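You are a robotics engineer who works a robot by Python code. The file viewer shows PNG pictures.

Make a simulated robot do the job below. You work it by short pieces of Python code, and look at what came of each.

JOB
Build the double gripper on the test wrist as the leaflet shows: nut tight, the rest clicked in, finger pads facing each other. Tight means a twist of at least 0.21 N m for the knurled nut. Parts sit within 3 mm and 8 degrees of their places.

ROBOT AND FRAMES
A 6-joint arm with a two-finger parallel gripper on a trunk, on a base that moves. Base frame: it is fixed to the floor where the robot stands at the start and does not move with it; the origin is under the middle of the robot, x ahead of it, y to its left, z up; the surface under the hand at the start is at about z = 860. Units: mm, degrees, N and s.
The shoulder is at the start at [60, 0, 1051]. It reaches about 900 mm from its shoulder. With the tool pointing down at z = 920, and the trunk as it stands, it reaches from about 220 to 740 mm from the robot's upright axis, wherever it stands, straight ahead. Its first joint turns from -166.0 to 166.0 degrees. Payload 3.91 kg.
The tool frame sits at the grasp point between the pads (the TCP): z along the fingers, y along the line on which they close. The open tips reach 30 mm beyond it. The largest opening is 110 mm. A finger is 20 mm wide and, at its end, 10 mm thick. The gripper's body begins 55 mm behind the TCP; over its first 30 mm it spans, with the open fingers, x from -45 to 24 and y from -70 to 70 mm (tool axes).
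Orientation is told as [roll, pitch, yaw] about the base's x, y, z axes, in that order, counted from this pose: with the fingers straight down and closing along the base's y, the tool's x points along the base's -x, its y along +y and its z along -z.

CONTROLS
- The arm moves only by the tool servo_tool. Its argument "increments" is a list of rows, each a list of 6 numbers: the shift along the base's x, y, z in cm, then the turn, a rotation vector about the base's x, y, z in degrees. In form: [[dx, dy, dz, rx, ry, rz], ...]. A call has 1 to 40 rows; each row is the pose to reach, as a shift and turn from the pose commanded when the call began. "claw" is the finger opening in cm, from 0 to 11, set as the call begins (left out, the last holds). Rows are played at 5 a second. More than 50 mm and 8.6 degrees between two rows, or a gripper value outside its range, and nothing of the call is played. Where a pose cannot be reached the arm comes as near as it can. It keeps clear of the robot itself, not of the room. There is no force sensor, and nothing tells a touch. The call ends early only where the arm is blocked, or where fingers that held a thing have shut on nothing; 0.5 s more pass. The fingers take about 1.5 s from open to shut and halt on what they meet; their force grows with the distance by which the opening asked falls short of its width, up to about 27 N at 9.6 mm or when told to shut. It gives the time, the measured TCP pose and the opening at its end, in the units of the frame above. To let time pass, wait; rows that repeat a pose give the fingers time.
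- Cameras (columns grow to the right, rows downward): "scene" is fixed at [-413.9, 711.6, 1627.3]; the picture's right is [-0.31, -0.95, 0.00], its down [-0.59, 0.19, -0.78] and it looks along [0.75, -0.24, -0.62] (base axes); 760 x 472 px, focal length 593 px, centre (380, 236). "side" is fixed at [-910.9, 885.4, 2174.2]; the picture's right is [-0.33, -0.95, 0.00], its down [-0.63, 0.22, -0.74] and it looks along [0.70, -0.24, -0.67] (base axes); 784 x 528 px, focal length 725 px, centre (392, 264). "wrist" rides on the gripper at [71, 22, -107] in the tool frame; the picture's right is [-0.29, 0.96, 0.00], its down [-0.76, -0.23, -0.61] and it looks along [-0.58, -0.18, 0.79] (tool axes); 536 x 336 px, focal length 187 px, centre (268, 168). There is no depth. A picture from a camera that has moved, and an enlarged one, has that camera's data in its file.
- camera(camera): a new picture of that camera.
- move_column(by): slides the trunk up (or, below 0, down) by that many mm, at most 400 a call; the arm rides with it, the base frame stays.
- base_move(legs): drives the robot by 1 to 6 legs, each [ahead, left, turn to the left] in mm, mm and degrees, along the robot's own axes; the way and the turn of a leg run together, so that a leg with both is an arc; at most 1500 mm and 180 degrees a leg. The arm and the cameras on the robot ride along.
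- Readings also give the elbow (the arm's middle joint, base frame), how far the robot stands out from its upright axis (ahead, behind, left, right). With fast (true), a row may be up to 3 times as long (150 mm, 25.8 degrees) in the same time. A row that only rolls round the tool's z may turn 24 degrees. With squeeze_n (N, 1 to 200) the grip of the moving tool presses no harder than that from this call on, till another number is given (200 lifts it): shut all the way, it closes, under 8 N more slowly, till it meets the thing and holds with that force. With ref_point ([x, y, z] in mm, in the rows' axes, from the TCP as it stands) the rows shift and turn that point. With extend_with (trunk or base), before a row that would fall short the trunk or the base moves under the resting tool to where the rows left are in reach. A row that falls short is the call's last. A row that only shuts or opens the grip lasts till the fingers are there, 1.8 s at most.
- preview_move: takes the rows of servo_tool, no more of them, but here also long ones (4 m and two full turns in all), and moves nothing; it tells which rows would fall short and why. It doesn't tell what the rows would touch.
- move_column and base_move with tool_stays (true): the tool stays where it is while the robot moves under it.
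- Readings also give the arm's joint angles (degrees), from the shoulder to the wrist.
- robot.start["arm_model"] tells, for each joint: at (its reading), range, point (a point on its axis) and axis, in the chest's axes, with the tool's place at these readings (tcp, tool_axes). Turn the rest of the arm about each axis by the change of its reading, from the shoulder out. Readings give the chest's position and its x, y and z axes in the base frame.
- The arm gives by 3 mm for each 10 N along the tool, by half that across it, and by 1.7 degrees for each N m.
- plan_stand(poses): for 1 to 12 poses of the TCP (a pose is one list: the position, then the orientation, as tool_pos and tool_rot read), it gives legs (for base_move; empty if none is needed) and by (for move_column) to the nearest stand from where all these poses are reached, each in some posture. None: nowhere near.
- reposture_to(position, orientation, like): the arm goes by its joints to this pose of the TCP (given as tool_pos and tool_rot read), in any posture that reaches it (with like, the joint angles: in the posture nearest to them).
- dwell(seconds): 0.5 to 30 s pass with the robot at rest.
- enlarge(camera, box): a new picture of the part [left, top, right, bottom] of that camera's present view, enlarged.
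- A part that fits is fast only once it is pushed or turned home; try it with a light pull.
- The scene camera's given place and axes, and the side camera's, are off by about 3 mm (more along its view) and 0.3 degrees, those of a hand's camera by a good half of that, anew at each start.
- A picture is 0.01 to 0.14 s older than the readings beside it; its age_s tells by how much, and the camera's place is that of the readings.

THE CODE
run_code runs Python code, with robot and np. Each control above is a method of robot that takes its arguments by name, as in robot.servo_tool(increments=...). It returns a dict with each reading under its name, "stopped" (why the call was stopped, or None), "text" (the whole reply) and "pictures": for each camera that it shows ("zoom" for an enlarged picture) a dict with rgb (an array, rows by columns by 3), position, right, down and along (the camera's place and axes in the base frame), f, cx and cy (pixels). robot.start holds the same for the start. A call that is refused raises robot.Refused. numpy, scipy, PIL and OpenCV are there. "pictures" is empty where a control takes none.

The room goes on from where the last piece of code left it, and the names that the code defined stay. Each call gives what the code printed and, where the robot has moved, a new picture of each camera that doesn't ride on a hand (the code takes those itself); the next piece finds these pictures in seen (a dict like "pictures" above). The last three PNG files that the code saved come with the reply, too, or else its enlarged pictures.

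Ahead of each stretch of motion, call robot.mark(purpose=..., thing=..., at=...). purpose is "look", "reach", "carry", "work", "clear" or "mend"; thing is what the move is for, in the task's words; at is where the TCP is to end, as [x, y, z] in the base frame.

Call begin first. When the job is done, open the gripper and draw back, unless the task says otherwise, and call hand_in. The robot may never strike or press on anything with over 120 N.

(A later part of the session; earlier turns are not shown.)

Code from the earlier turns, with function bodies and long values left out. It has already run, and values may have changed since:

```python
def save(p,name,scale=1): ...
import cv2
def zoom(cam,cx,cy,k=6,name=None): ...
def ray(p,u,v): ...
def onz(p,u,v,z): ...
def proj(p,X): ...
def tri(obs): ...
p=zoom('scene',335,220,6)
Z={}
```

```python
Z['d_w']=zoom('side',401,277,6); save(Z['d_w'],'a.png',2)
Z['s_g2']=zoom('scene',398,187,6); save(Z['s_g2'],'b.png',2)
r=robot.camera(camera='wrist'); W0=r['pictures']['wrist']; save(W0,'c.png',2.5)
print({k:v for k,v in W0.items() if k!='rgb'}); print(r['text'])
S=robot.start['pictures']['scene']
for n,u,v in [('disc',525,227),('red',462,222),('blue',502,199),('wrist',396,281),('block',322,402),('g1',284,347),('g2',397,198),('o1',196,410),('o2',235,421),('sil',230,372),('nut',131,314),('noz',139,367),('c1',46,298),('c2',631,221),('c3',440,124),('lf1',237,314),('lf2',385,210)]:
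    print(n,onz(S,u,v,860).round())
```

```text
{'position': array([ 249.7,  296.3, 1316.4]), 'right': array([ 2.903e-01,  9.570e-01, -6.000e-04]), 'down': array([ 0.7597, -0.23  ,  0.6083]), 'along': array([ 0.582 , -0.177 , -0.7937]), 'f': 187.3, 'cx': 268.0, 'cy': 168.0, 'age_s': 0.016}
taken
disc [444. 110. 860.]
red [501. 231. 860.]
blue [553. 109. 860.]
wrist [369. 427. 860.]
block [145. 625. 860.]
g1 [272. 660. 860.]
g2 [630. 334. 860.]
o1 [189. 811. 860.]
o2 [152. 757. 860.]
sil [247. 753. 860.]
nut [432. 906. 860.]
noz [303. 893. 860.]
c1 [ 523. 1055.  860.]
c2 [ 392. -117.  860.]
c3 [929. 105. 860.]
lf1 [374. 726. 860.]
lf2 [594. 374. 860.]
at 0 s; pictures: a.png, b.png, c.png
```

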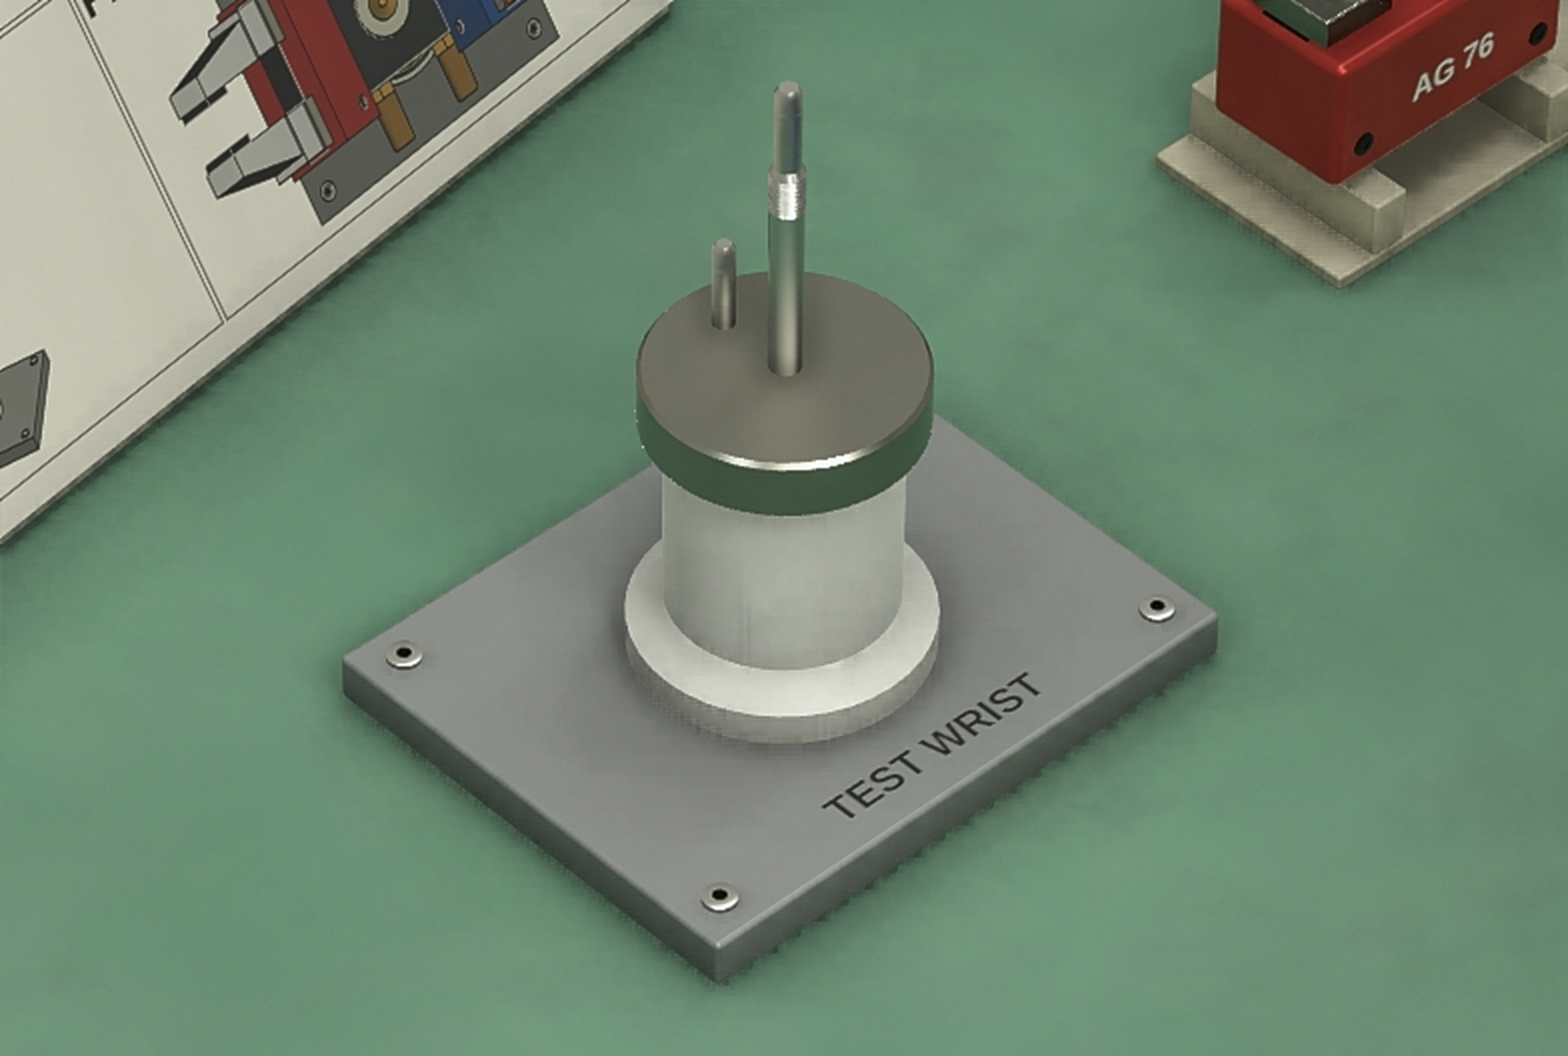

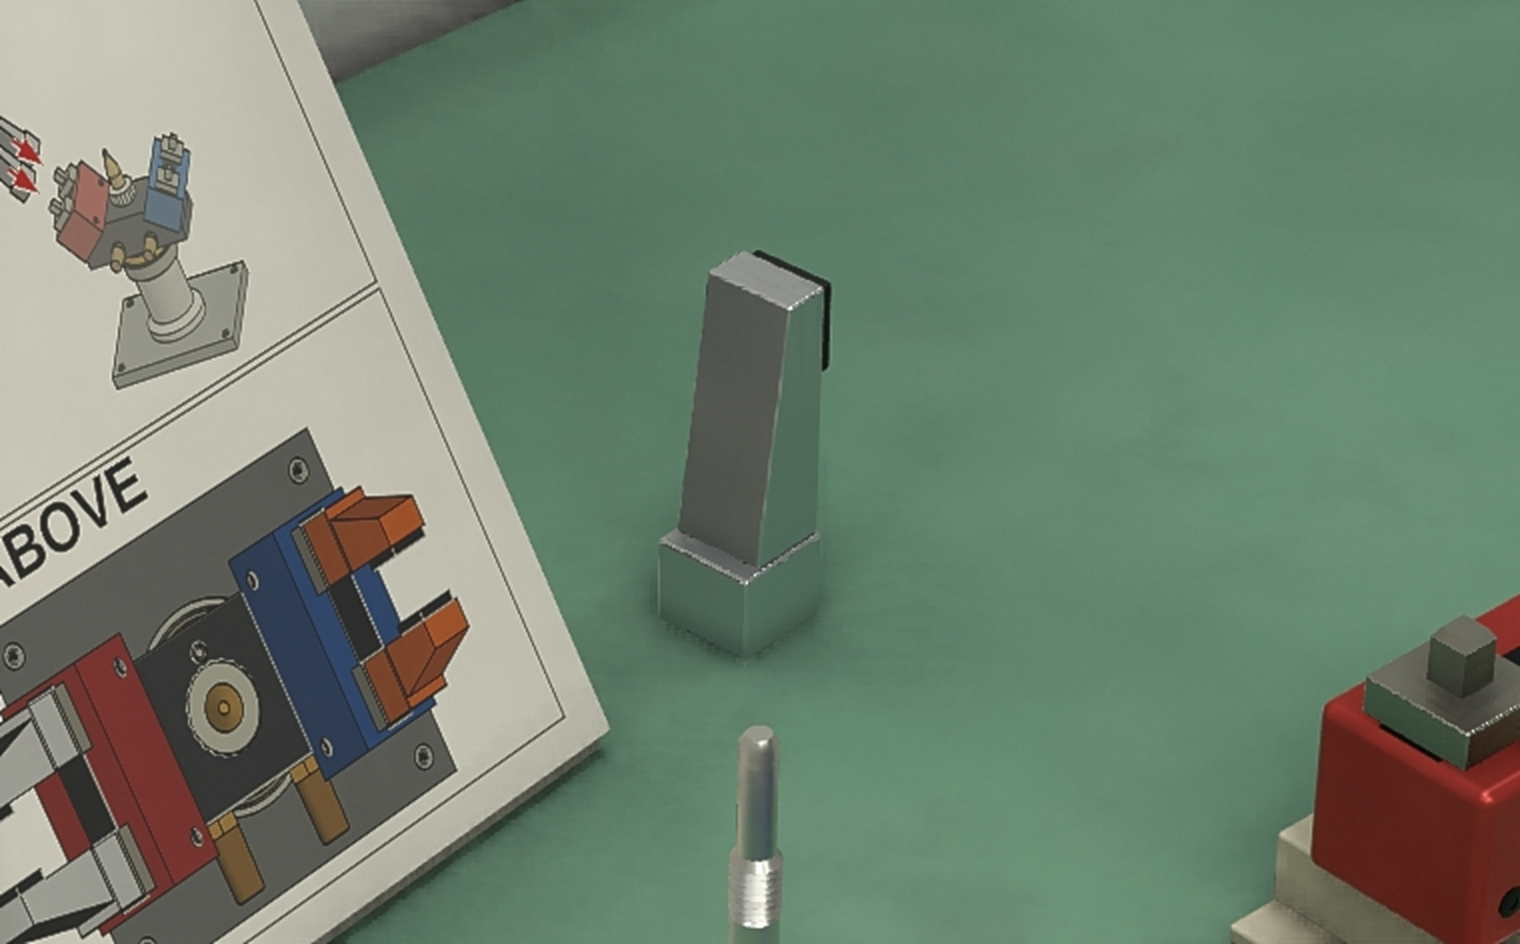

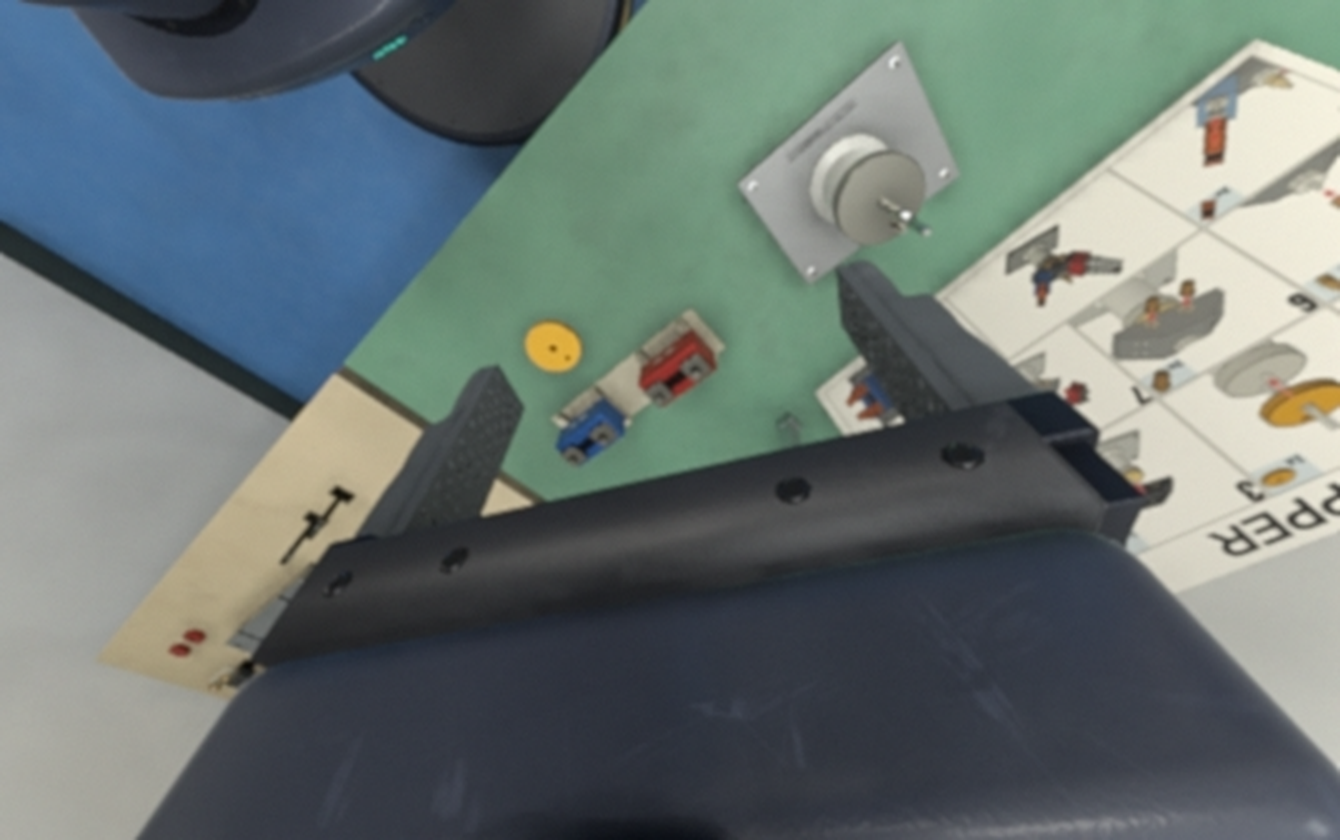

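```python
Z['w0_w']=zoom('wrist',340,66,3.2); save(Z['w0_w'],'a.png',3)
Z['w0_m']=zoom('wrist',250,154,4.5); save(Z['w0_m'],'b.png',3)
Z['d_m']=zoom('side',473,229,6); save(Z['d_m'],'c.png',2)
for k in ['w0_w','w0_m']: print({a:v for a,v in Z[k].items() if a!='rgb'},Z[k]['rgb'].shape)
print(r.keys())
```

```text
{'position': array([ 249.7,  296.3, 1316.4]), 'right': array([ 2.903e-01,  9.570e-01, -6.000e-04]), 'down': array([ 0.7597, -0.23  ,  0.6083]), 'along': array([ 0.582 , -0.177 , -0.7937]), 'f': 598.8, 'cx': 37.7, 'cy': 494.2, 'age_s': 0.016} (336, 536, 3)
{'position': array([ 249.7,  296.3, 1316.4]), 'right': array([ 2.903e-01,  9.570e-01, -6.000e-04]), 'down': array([ 0.7597, -0.23  ,  0.6083]), 'along': array([ 0.582 , -0.177 , -0.7937]), 'f': 842.0, 'cx': 348.9, 'cy': 231.0, 'age_s': 0.016} (336, 536, 3)
dict_keys(['stopped', 'text', 'taken', 'pictures'])
at 0 s; pictures: a.png, b.png, c.png
```

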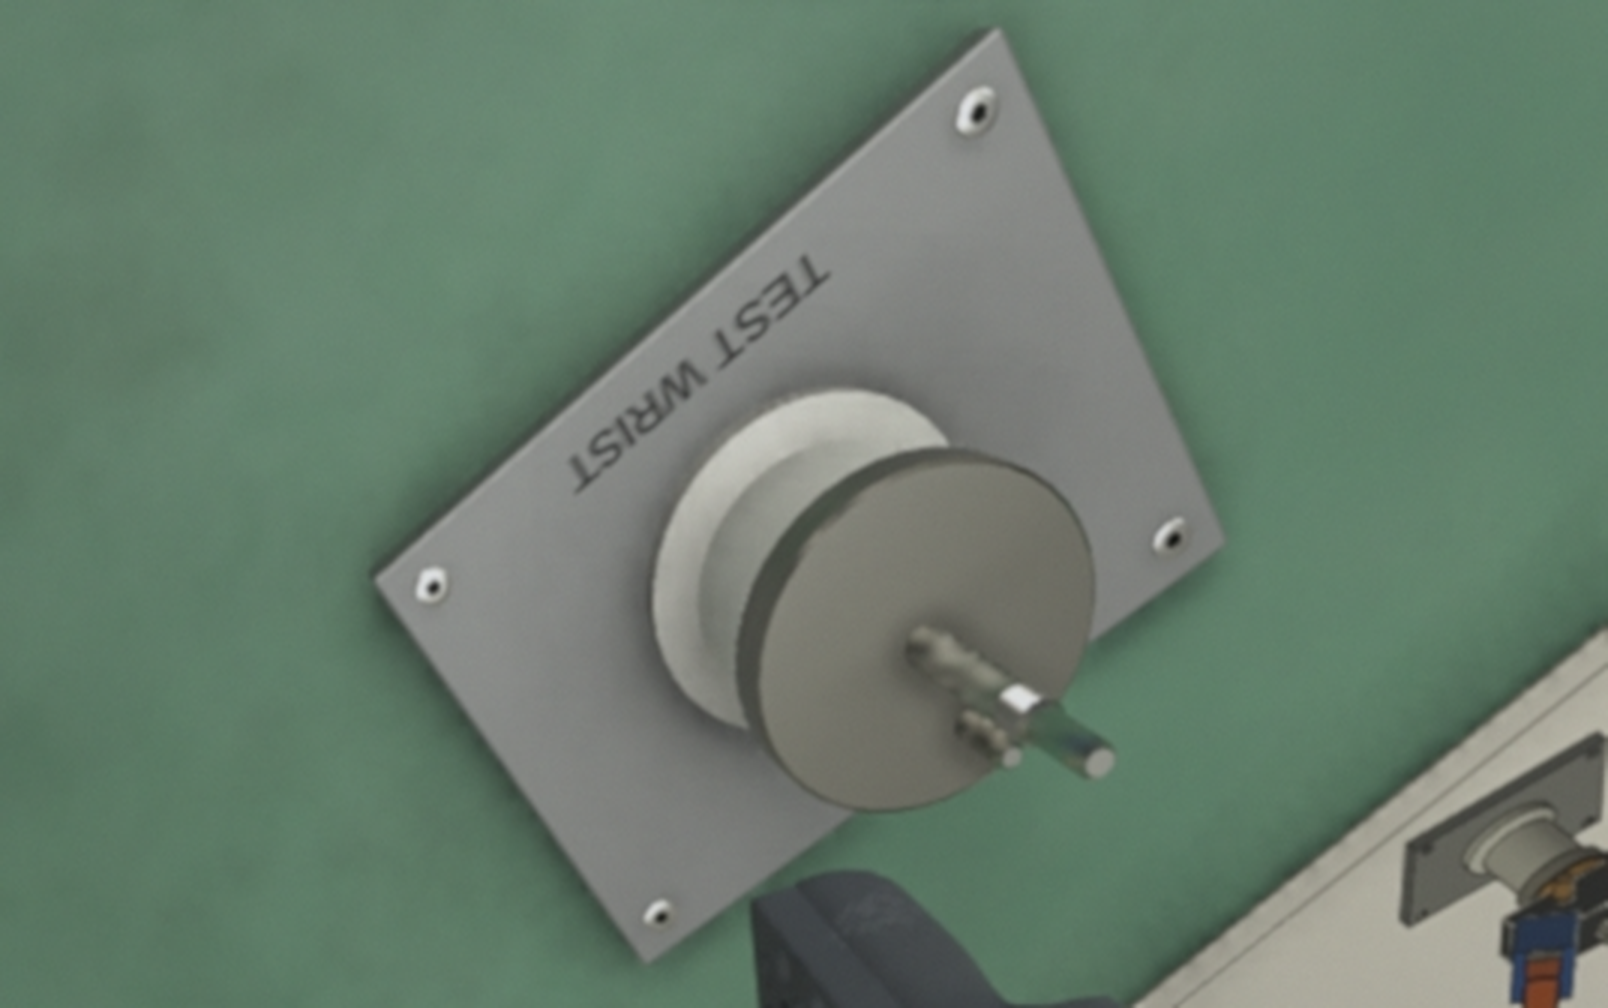

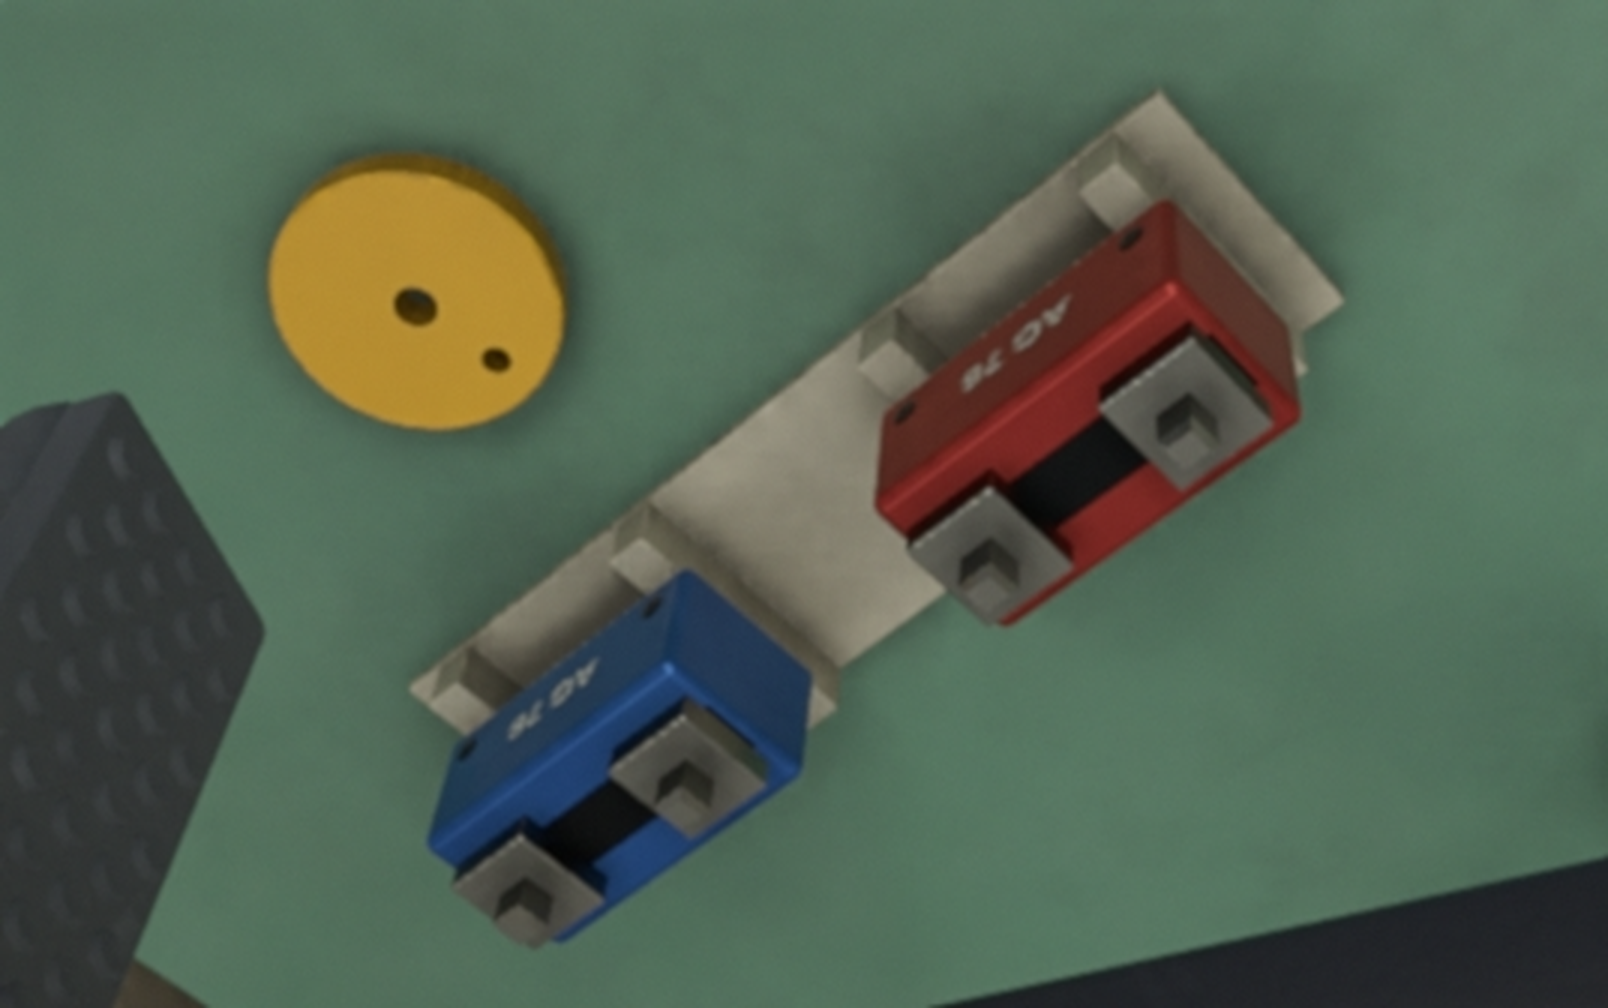

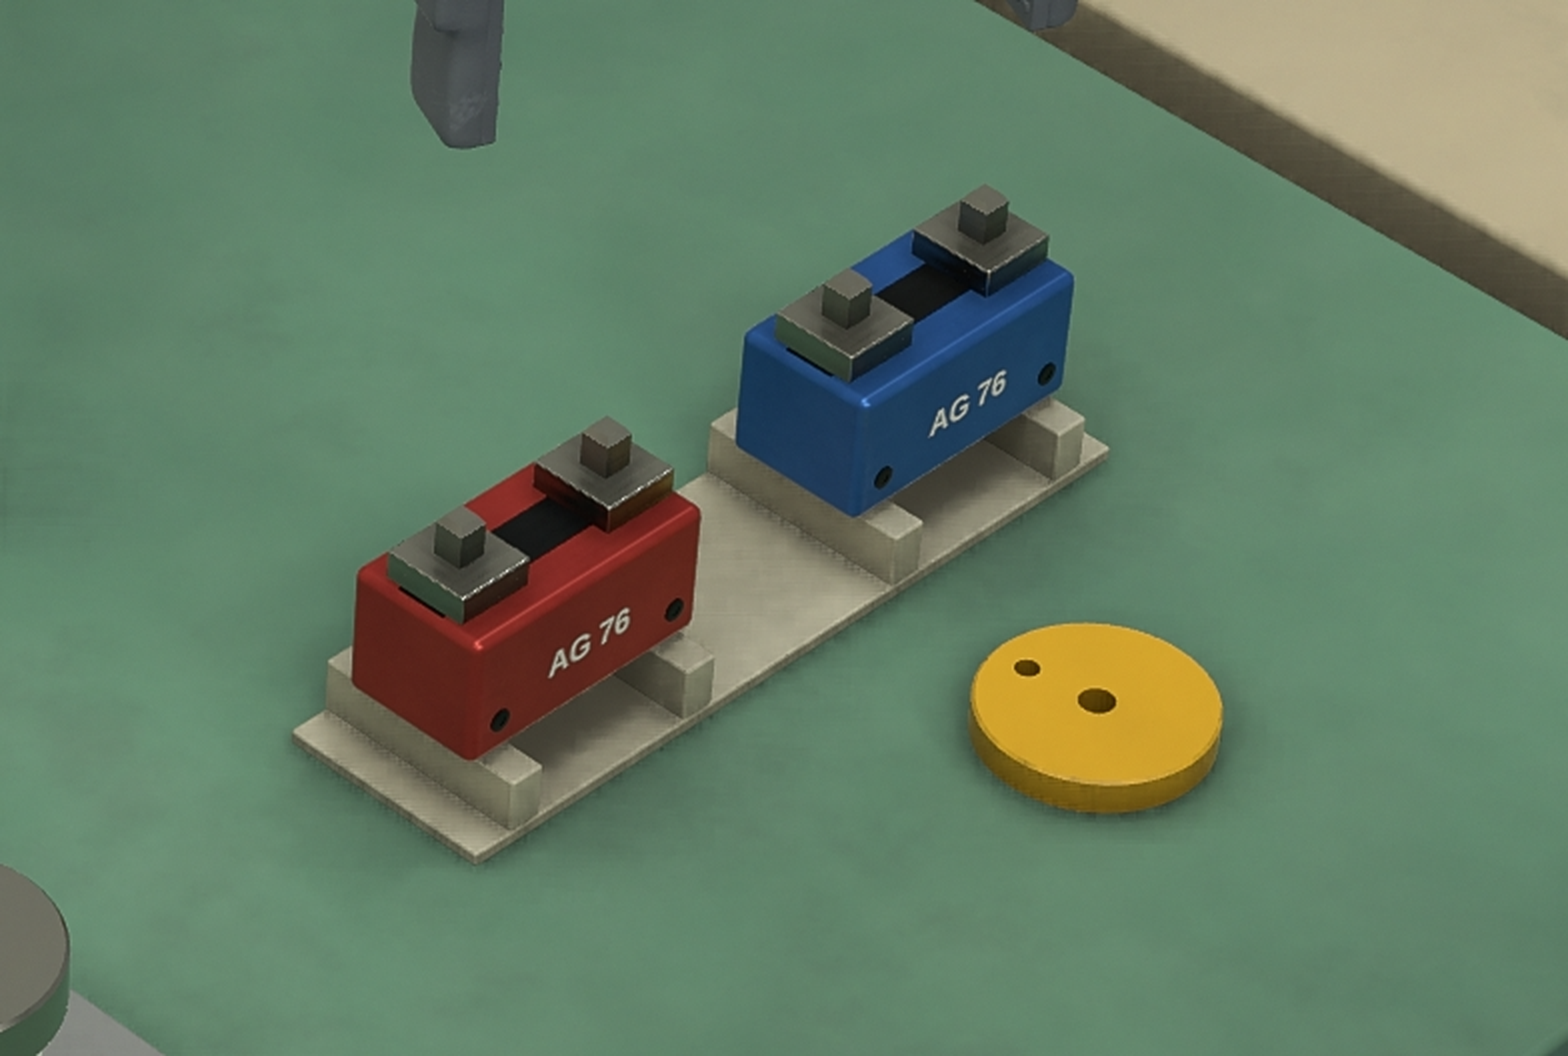

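```python
from scipy.spatial.transform import Rotation as Rot, Slerp
from scipy.optimize import least_squares
from scipy import ndimage as ndi
np.set_printoptions(suppress=True,precision=2,linewidth=160)
def gray(p): return np.asarray(p['rgb']).astype(float).mean(2)
def blob(p,u,v,rad,dark=True,frac=0.5,ch=None):
    g=gray(p) if ch is None else np.asarray(p['rgb']).astype(float)@np.array(ch)
    k=4
    x0,y0=int(u-rad),int(v-rad);x1,y1=int(u+rad)+1,int(v+rad)+1
    x0=max(x0,0);y0=max(y0,0)
    c=cv2.resize(g[y0:y1,x0:x1],None,fx=k,fy=k,interpolation=cv2.INTER_CUBIC)
    if not dark:c=-c
    iu,iv=int((u-x0)*k),int((v-y0)*k)
    lo=c[max(iv-4,0):iv+5,max(iu-4,0):iu+5].min()
    yy,xx=np.mgrid[:c.shape[0],:c.shape[1]]
    rr=np.hypot(xx-iu,yy-iv)/k
    hi=np.median(c[(rr>rad*0.75)&(rr<rad)])
    m=(c<lo+(hi-lo)*frac)&(rr<rad)
    lab,n=ndi.label(m)
    l=lab[iv,iu] or lab[m][np.argmin(rr[m])]
    m=ndi.binary_fill_holes(lab==l)
    return np.array([x0+(xx[m].mean()+.5)/k,y0+(yy[m].mean()+.5)/k])
def Rc(p):
    M=np.stack([p['right'],p['down'],p['along']],1).astype(float)
    U,_,Vt=np.linalg.svd(M);return U@Vt
OBS=[]  # (view, pic, name, u, v, sigma)
def add(view,p,name,U,V,sc,rad=None,sig=0.6,**kw):
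    uv=np.array([U/sc,V/sc])
    if rad:
        uv2=blob(p,*uv,rad,**kw)
        if np.linalg.norm(uv2-uv)>2: print('far',name,view,uv,uv2)
        uv=uv2; sig=min(sig,0.3)
    OBS.append((view,p,name,uv[0],uv[1],sig))
p=Z['s_w']
for n,U,V in [('A',367,632),('B',680,877),('C',1120,595)]: add('scene',p,n,U,V,2,6)
add('scene',p,'stud',759.5,38,2);add('scene',p,'pin',691,212.5,2)
p=Z['d_w']
for n,U,V in [('A',404,653),('B',719,894),('C',1157,605)]: add('side',p,n,U,V,2,6)
add('side',p,'stud',788,87,2);add('side',p,'pin',724,243,2)
p=Z['w0_w']
for n,U,V in [('A',1173,539),('B',979,112),('C',433,587),('D',660,916)]: add('w0',p,n,U,V,3,4.5)
add('w0',p,'stud',1099,762,3);add('w0',p,'pin',1012,757,3)
p=Z['s_m']
for n,U,V,rad in [('dc',1213,705,18),('dp',1118,663,13),('r1',442,710,11),('r2',662,579,11),('b1',922,424,11),('b2',1120,306,11)]: add('scene',p,n,U,V,2,rad)
for n,U,V in [('rt1',393,444),('rt2',580,340),('bt1',880,170),('bt2',1048,76)]: add('scene',p,n,U,V,2,sig=1)
p=Z['d_m']
for n,U,V,rad in [('dc',1097,700,15),('dp',1027,667,11),('r1',500,720,9),('r2',674,609,9),('b1',882,476,9),('b2',1046,374,9)]: add('side',p,n,U,V,2,rad)
for n,U,V in [('rt1',460,522),('rt2',607,434),('bt1',848,284),('bt2',984,201)]: add('side',p,n,U,V,2,sig=1)
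p=Z['w0_m']
for n,U,V,rad in [('dc',415,306,11),('dp',496,360,8),('r1',1130,238,6),('r2',905,413,6),('b1',652,607,6),('b2',467,750,6)]: add('w0',p,n,U,V,3,rad)
for n,U,V in [('rt1',1189,445),('rt2',989,590),('bt1',685,807),('bt2',521,923)]: add('w0',p,n,U,V,3,sig=1)
for n in dict.fromkeys(o[2] for o in OBS):
    ob=[(o[1],o[3],o[4]) for o in OBS if o[2]==n]
    if len(ob)>1: print(n,*tri(ob))
for u,v in [(572,335),(590,320),(645,297),(585,365)]: print(onz(S,u,v,880))
```

```text
A [392.38 500.56 872.48] [array([ 7.3, -0.2]), array([-4.7,  2.5]), array([2. , 1.2])]
B [301.26 460.06 872.35] [array([ 8.1, -0. ]), array([-4.8,  2.1]), array([2.4, 1.3])]
C [354.28 341.26 871.81] [array([ 8.1, -0.3]), array([-5.6,  1.9]), array([1.7, 1. ])]
stud [ 373.42  420.93 1025.  ] [array([ 7.9, -0.6]), array([-5.5,  3. ]), array([2.2, 1.9])]
pin [390.68 428.63 970.62] [array([ 7.9, -0.5]), array([-5.5,  2.9]), array([2. , 1.5])]
dc [450.76 103.44 865.76] [array([11.4, -0.3]), array([-6.1,  1.5]), array([2. , 1.2])]
dp [466.75 113.81 865.78] [array([11.1, -0.3]), array([-6.2,  1.6]), array([1.8, 1.3])]
r1 [467.64 247.42 886.05] [array([10.2, -0.7]), array([-6.3,  2.1]), array([1.3, 1.3])]
r2 [492.07 193.89 885.07] [array([10.2, -0.5]), array([-6.4,  2. ]), array([1.2, 1.3])]
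b1 [522.69 127.11 883.63] [array([10.1, -0.1]), array([-6.4,  1.9]), array([1.1, 1.4])]
b2 [547.74  72.85 882.17] [array([10.2,  0.3]), array([-6.1,  1.7]), array([1.4, 1.5])]
rt1 [488.68 251.06 928.81] [array([10.5, -0.6]), array([-6.6,  2.3]), array([1.3, 1.5])]
rt2 [509.53 206.32 927.24] [array([10.1, -0.1]), array([-6.9,  1.8]), array([0.8, 1.4])]
bt1 [543.29 131.11 926.83] [array([10.1,  0. ]), array([-7.2,  2.3]), array([0.5, 1.8])]
bt2 [564.29  85.96 925.3 ] [array([10. ,  0.7]), array([-6.3,  1.8]), array([1.1, 1.8])]
[131.52 196.89 880.  ]
[152.01 148.5  880.  ]
[170.54  22.15 880.  ]
[ 69.59 212.11 880.  ]
at 0 s; pictures: none, as the robot has not moved
```

```python
R0=np.diag([-1.,1,-1])
def Rz(a): return Rot.from_euler('z',a,degrees=True).as_matrix()
def Rax(ax,a): ax=np.array(ax,float); return Rot.from_rotvec(ax/np.linalg.norm(ax)*np.radians(a)).as_matrix()
def T(p,R=np.eye(3)):
    M=np.eye(4);M[:3,:3]=R;M[:3,3]=p;return M
def down(p,yaw): return T(p,Rz(yaw)@R0)
def rpy(M): return Rot.from_matrix(M[:3,:3]@R0).as_euler('xyz',degrees=True)
def fromrpy(p,r): return T(p,Rot.from_euler('xyz',r,degrees=True).as_matrix()@R0)
def rv(R): return np.degrees(Rot.from_matrix(R[:3,:3]).as_rotvec())
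inv=np.linalg.inv
def ap(M,X): return np.asarray(X,float)@M[:3,:3].T+M[:3,3]
def show(M): return f"{M[:3,3].round(2)} {rpy(M).round(2)}"
def Tc(p): return T(p['position'],Rc(p))
CMD=down([320.5,274.8,1209.6],0)
MNT=inv(CMD)@Tc(W0)
def dense(wps,blend):
    P=[CMD]+list(wps); n=len(P)
    pos=np.array([m[:3,3] for m in P]); sl=Slerp(np.arange(n),Rot.from_matrix([m[:3,:3] for m in P]))
    L=np.maximum(np.linalg.norm(np.diff(pos,axis=0),axis=1),1e-6)
    bl=[blend]*(n-2) if np.isscalar(blend) else list(blend)
    ts=np.linspace(0,n-1,(n-1)*400+1)
    lin=lambda t:np.stack([np.interp(t,np.arange(n),pos[:,k]) for k in range(3)],-1)
    X=lin(ts)
    for i in range(1,n-1):
        a=min(bl[i-1]/L[i-1],.5);b=min(bl[i-1]/L[i],.5)
        if a<=0 or b<=0: continue
        m=(ts>i-a)&(ts<i+b)
        u=np.where(ts[m]<i,.5*(ts[m]-(i-a))/a,.5+.5*(ts[m]-i)/b)[:,None]
        X[m]=(1-u)**2*lin(i-a)+2*u*(1-u)*pos[i]+u**2*lin(i+b)
    return ts,X,sl
def plan(wps,v=42,w=8,blend=40,ease=True):
    ts,X,sl=dense(wps,blend); Rs=sl(ts)
    vs=np.array([v]*len(wps) if np.isscalar(v) else v,float)
    seg=np.minimum(ts[:-1].astype(int),len(wps)-1)
    ds=np.maximum(np.linalg.norm(np.diff(X,axis=0),axis=1)/vs[seg],np.degrees((Rs[1:]*Rs[:-1].inv()).magnitude())/w)+1e-9
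    s=np.r_[0,np.cumsum(ds)];tot=s[-1]
    n=1
    while True:
        k=np.arange(n); sp=np.minimum(np.minimum((k+1)/2.5,(n-k)/3.),1) if ease else np.ones(n)
        if sp.sum()>=tot:break
        n+=1
    q=np.cumsum(sp)/sp.sum()*tot
    tq=np.clip(np.interp(q,s,ts),0,ts[-1])
    return [T([np.interp(t,ts,X[:,k]) for k in range(3)],sl(t).as_matrix()) for t in tq]
def rows_of(poses,base=None):
    base=CMD if base is None else base
    return [[float(x) for x in np.r_[(m[:3,3]-base[:3,3])/10,rv(m[:3,:3]@base[:3,:3].T)]] for m in poses]
LOG=[]
def play(poses,claw=None,quiet=False,**kw):
    global CMD,LAST,WP
    for i in range(0,len(poses),40):
        ch=poses[i:i+40]; a=dict(increments=rows_of(ch),**kw)
        if claw is not None and i==0:a['claw']=claw/10
        LAST=robot.servo_tool(**a); CMD=ch[-1].copy()
        if LAST['stopped']: print('STOPPED',LAST['text']);break
    WP=robot.camera(camera='wrist')['pictures']['wrist']
    M=Tc(WP)@inv(MNT)
    LOG.append((CMD.copy(),Tc(WP),fromrpy(LAST['tool_pos'],LAST['tool_rot']),LAST['gripper_width'],LAST['joint angles']))
    if not quiet:
        print('t',LAST['time_s'],'cmd',show(CMD),'| cam',show(M),'| read',LAST['tool_pos'],LAST['tool_rot'],'w',LAST['gripper_width'],'J',LAST['joint angles'])
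    return LAST
def go(wps,claw=None,v=42,w=8,blend=40,**kw): return play(plan(wps,v,w,blend),claw,**kw)
def grip(mm,**kw): return play([CMD],mm,**kw)
def pv(wps,**k):
    ps=plan(wps,**k); 
    if len(ps)>40: ps=[ps[i] for i in np.linspace(0,len(ps)-1,40).astype(int)]
    print(len(ps),robot.preview_move(increments=rows_of(ps))['text'])
tg=down([451,103,975],9)
pv([tg])
robot.mark(purpose='reach',thing='yellow disc',at=[451,103,892])
r=go([down([440,118,1040],9),tg],claw=85)
print(r['text'],r['pictures'].keys())
W1=WP; save(W1,'a.png',2.5)
```

```text
10 every row is in reach
t 3.1 cmd [451. 103. 975.] [0. 0. 9.] | cam [451.63 101.74 975.87] [0.02 0.01 8.82] | read [451.8, 102.1, 977.6] [0.0, 0.0, 8.9] w 85.0 J [-14.5, 26.8, 0.0, 95.9, 0.0, 57.2, 5.7]
time_s: 3.1
tool_pos: [451.8, 102.1, 977.6]
tool_rot: [0.0, 0.0, 8.9]
gripper_width: 85.0
joint angles: [-14.5, 26.8, 0.0, 95.9, 0.0, 57.2, 5.7]
elbow: [194.2, 32.3, 1389.8]
joints allow a turn about the tool's z of: [160.0, -170.0]
trunk travel left (down, up): [-491.0, 99.0]
robot x, y, heading: [-0.5, 2.7, 0.0]
stands out: [503.0, 296.0, 296.0, 296.0]
chest position: [1.6, -0.5, 1050.9]
chest axes: [[1.0, 0.0, -0.0006], [0.0, 1.0, -0.0007], [0.0006, 0.0007, 1.0]] dict_keys([])
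at 3 s; pictures: scene, side, a.png
```

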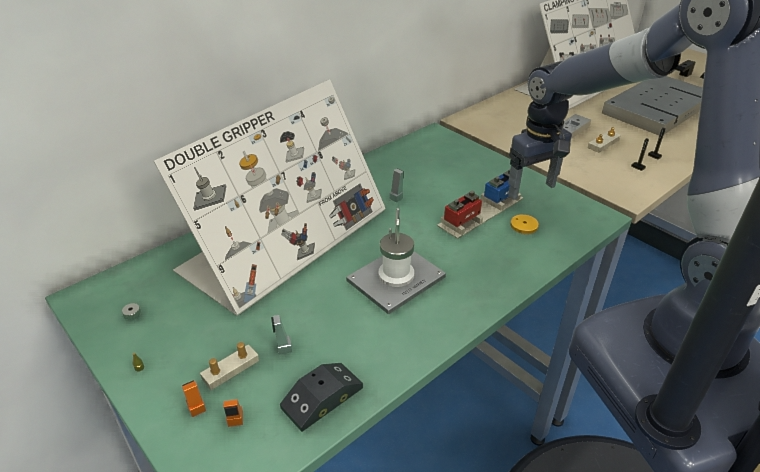

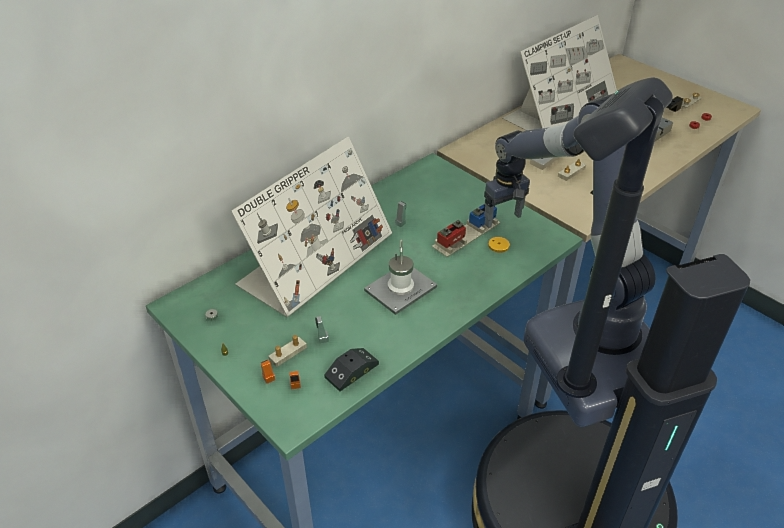

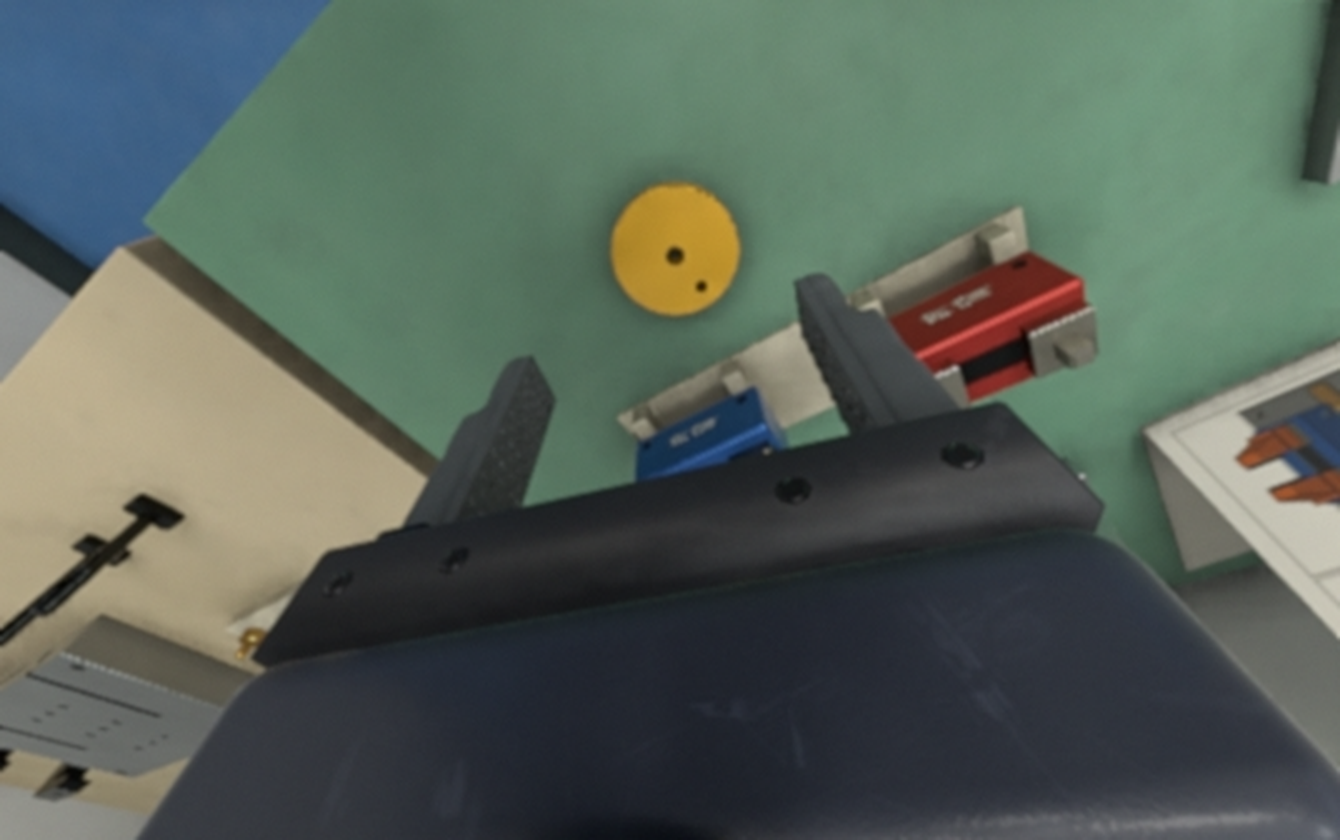

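```python
Z['w1_d']=zoom('wrist',270,130,2.6); save(Z['w1_d'],'a.png',3)
Z['w1_r']=zoom('wrist',385,122,4); save(Z['w1_r'],'b.png',3)
Z['s1_h']=zoom('scene',535,180,6); save(Z['s1_h'],'c.png',2)
Z['w1_d6']=zoom('wrist',270,100,5.5)
Z['w1_fl']=zoom('wrist',205,165,6)
Z['w1_fr']=zoom('wrist',335,132,6)
Z['d1_h']=zoom('side',508,210,6)
print(Z['w1_d']['position'],Z['w1_r']['position'],W1['position'])
```

```text
[ 378.4  112.1 1082.7] [ 378.4  112.1 1082.7] [ 378.4  112.1 1082.7]
at 3 s; pictures: a.png, b.png, c.png
```

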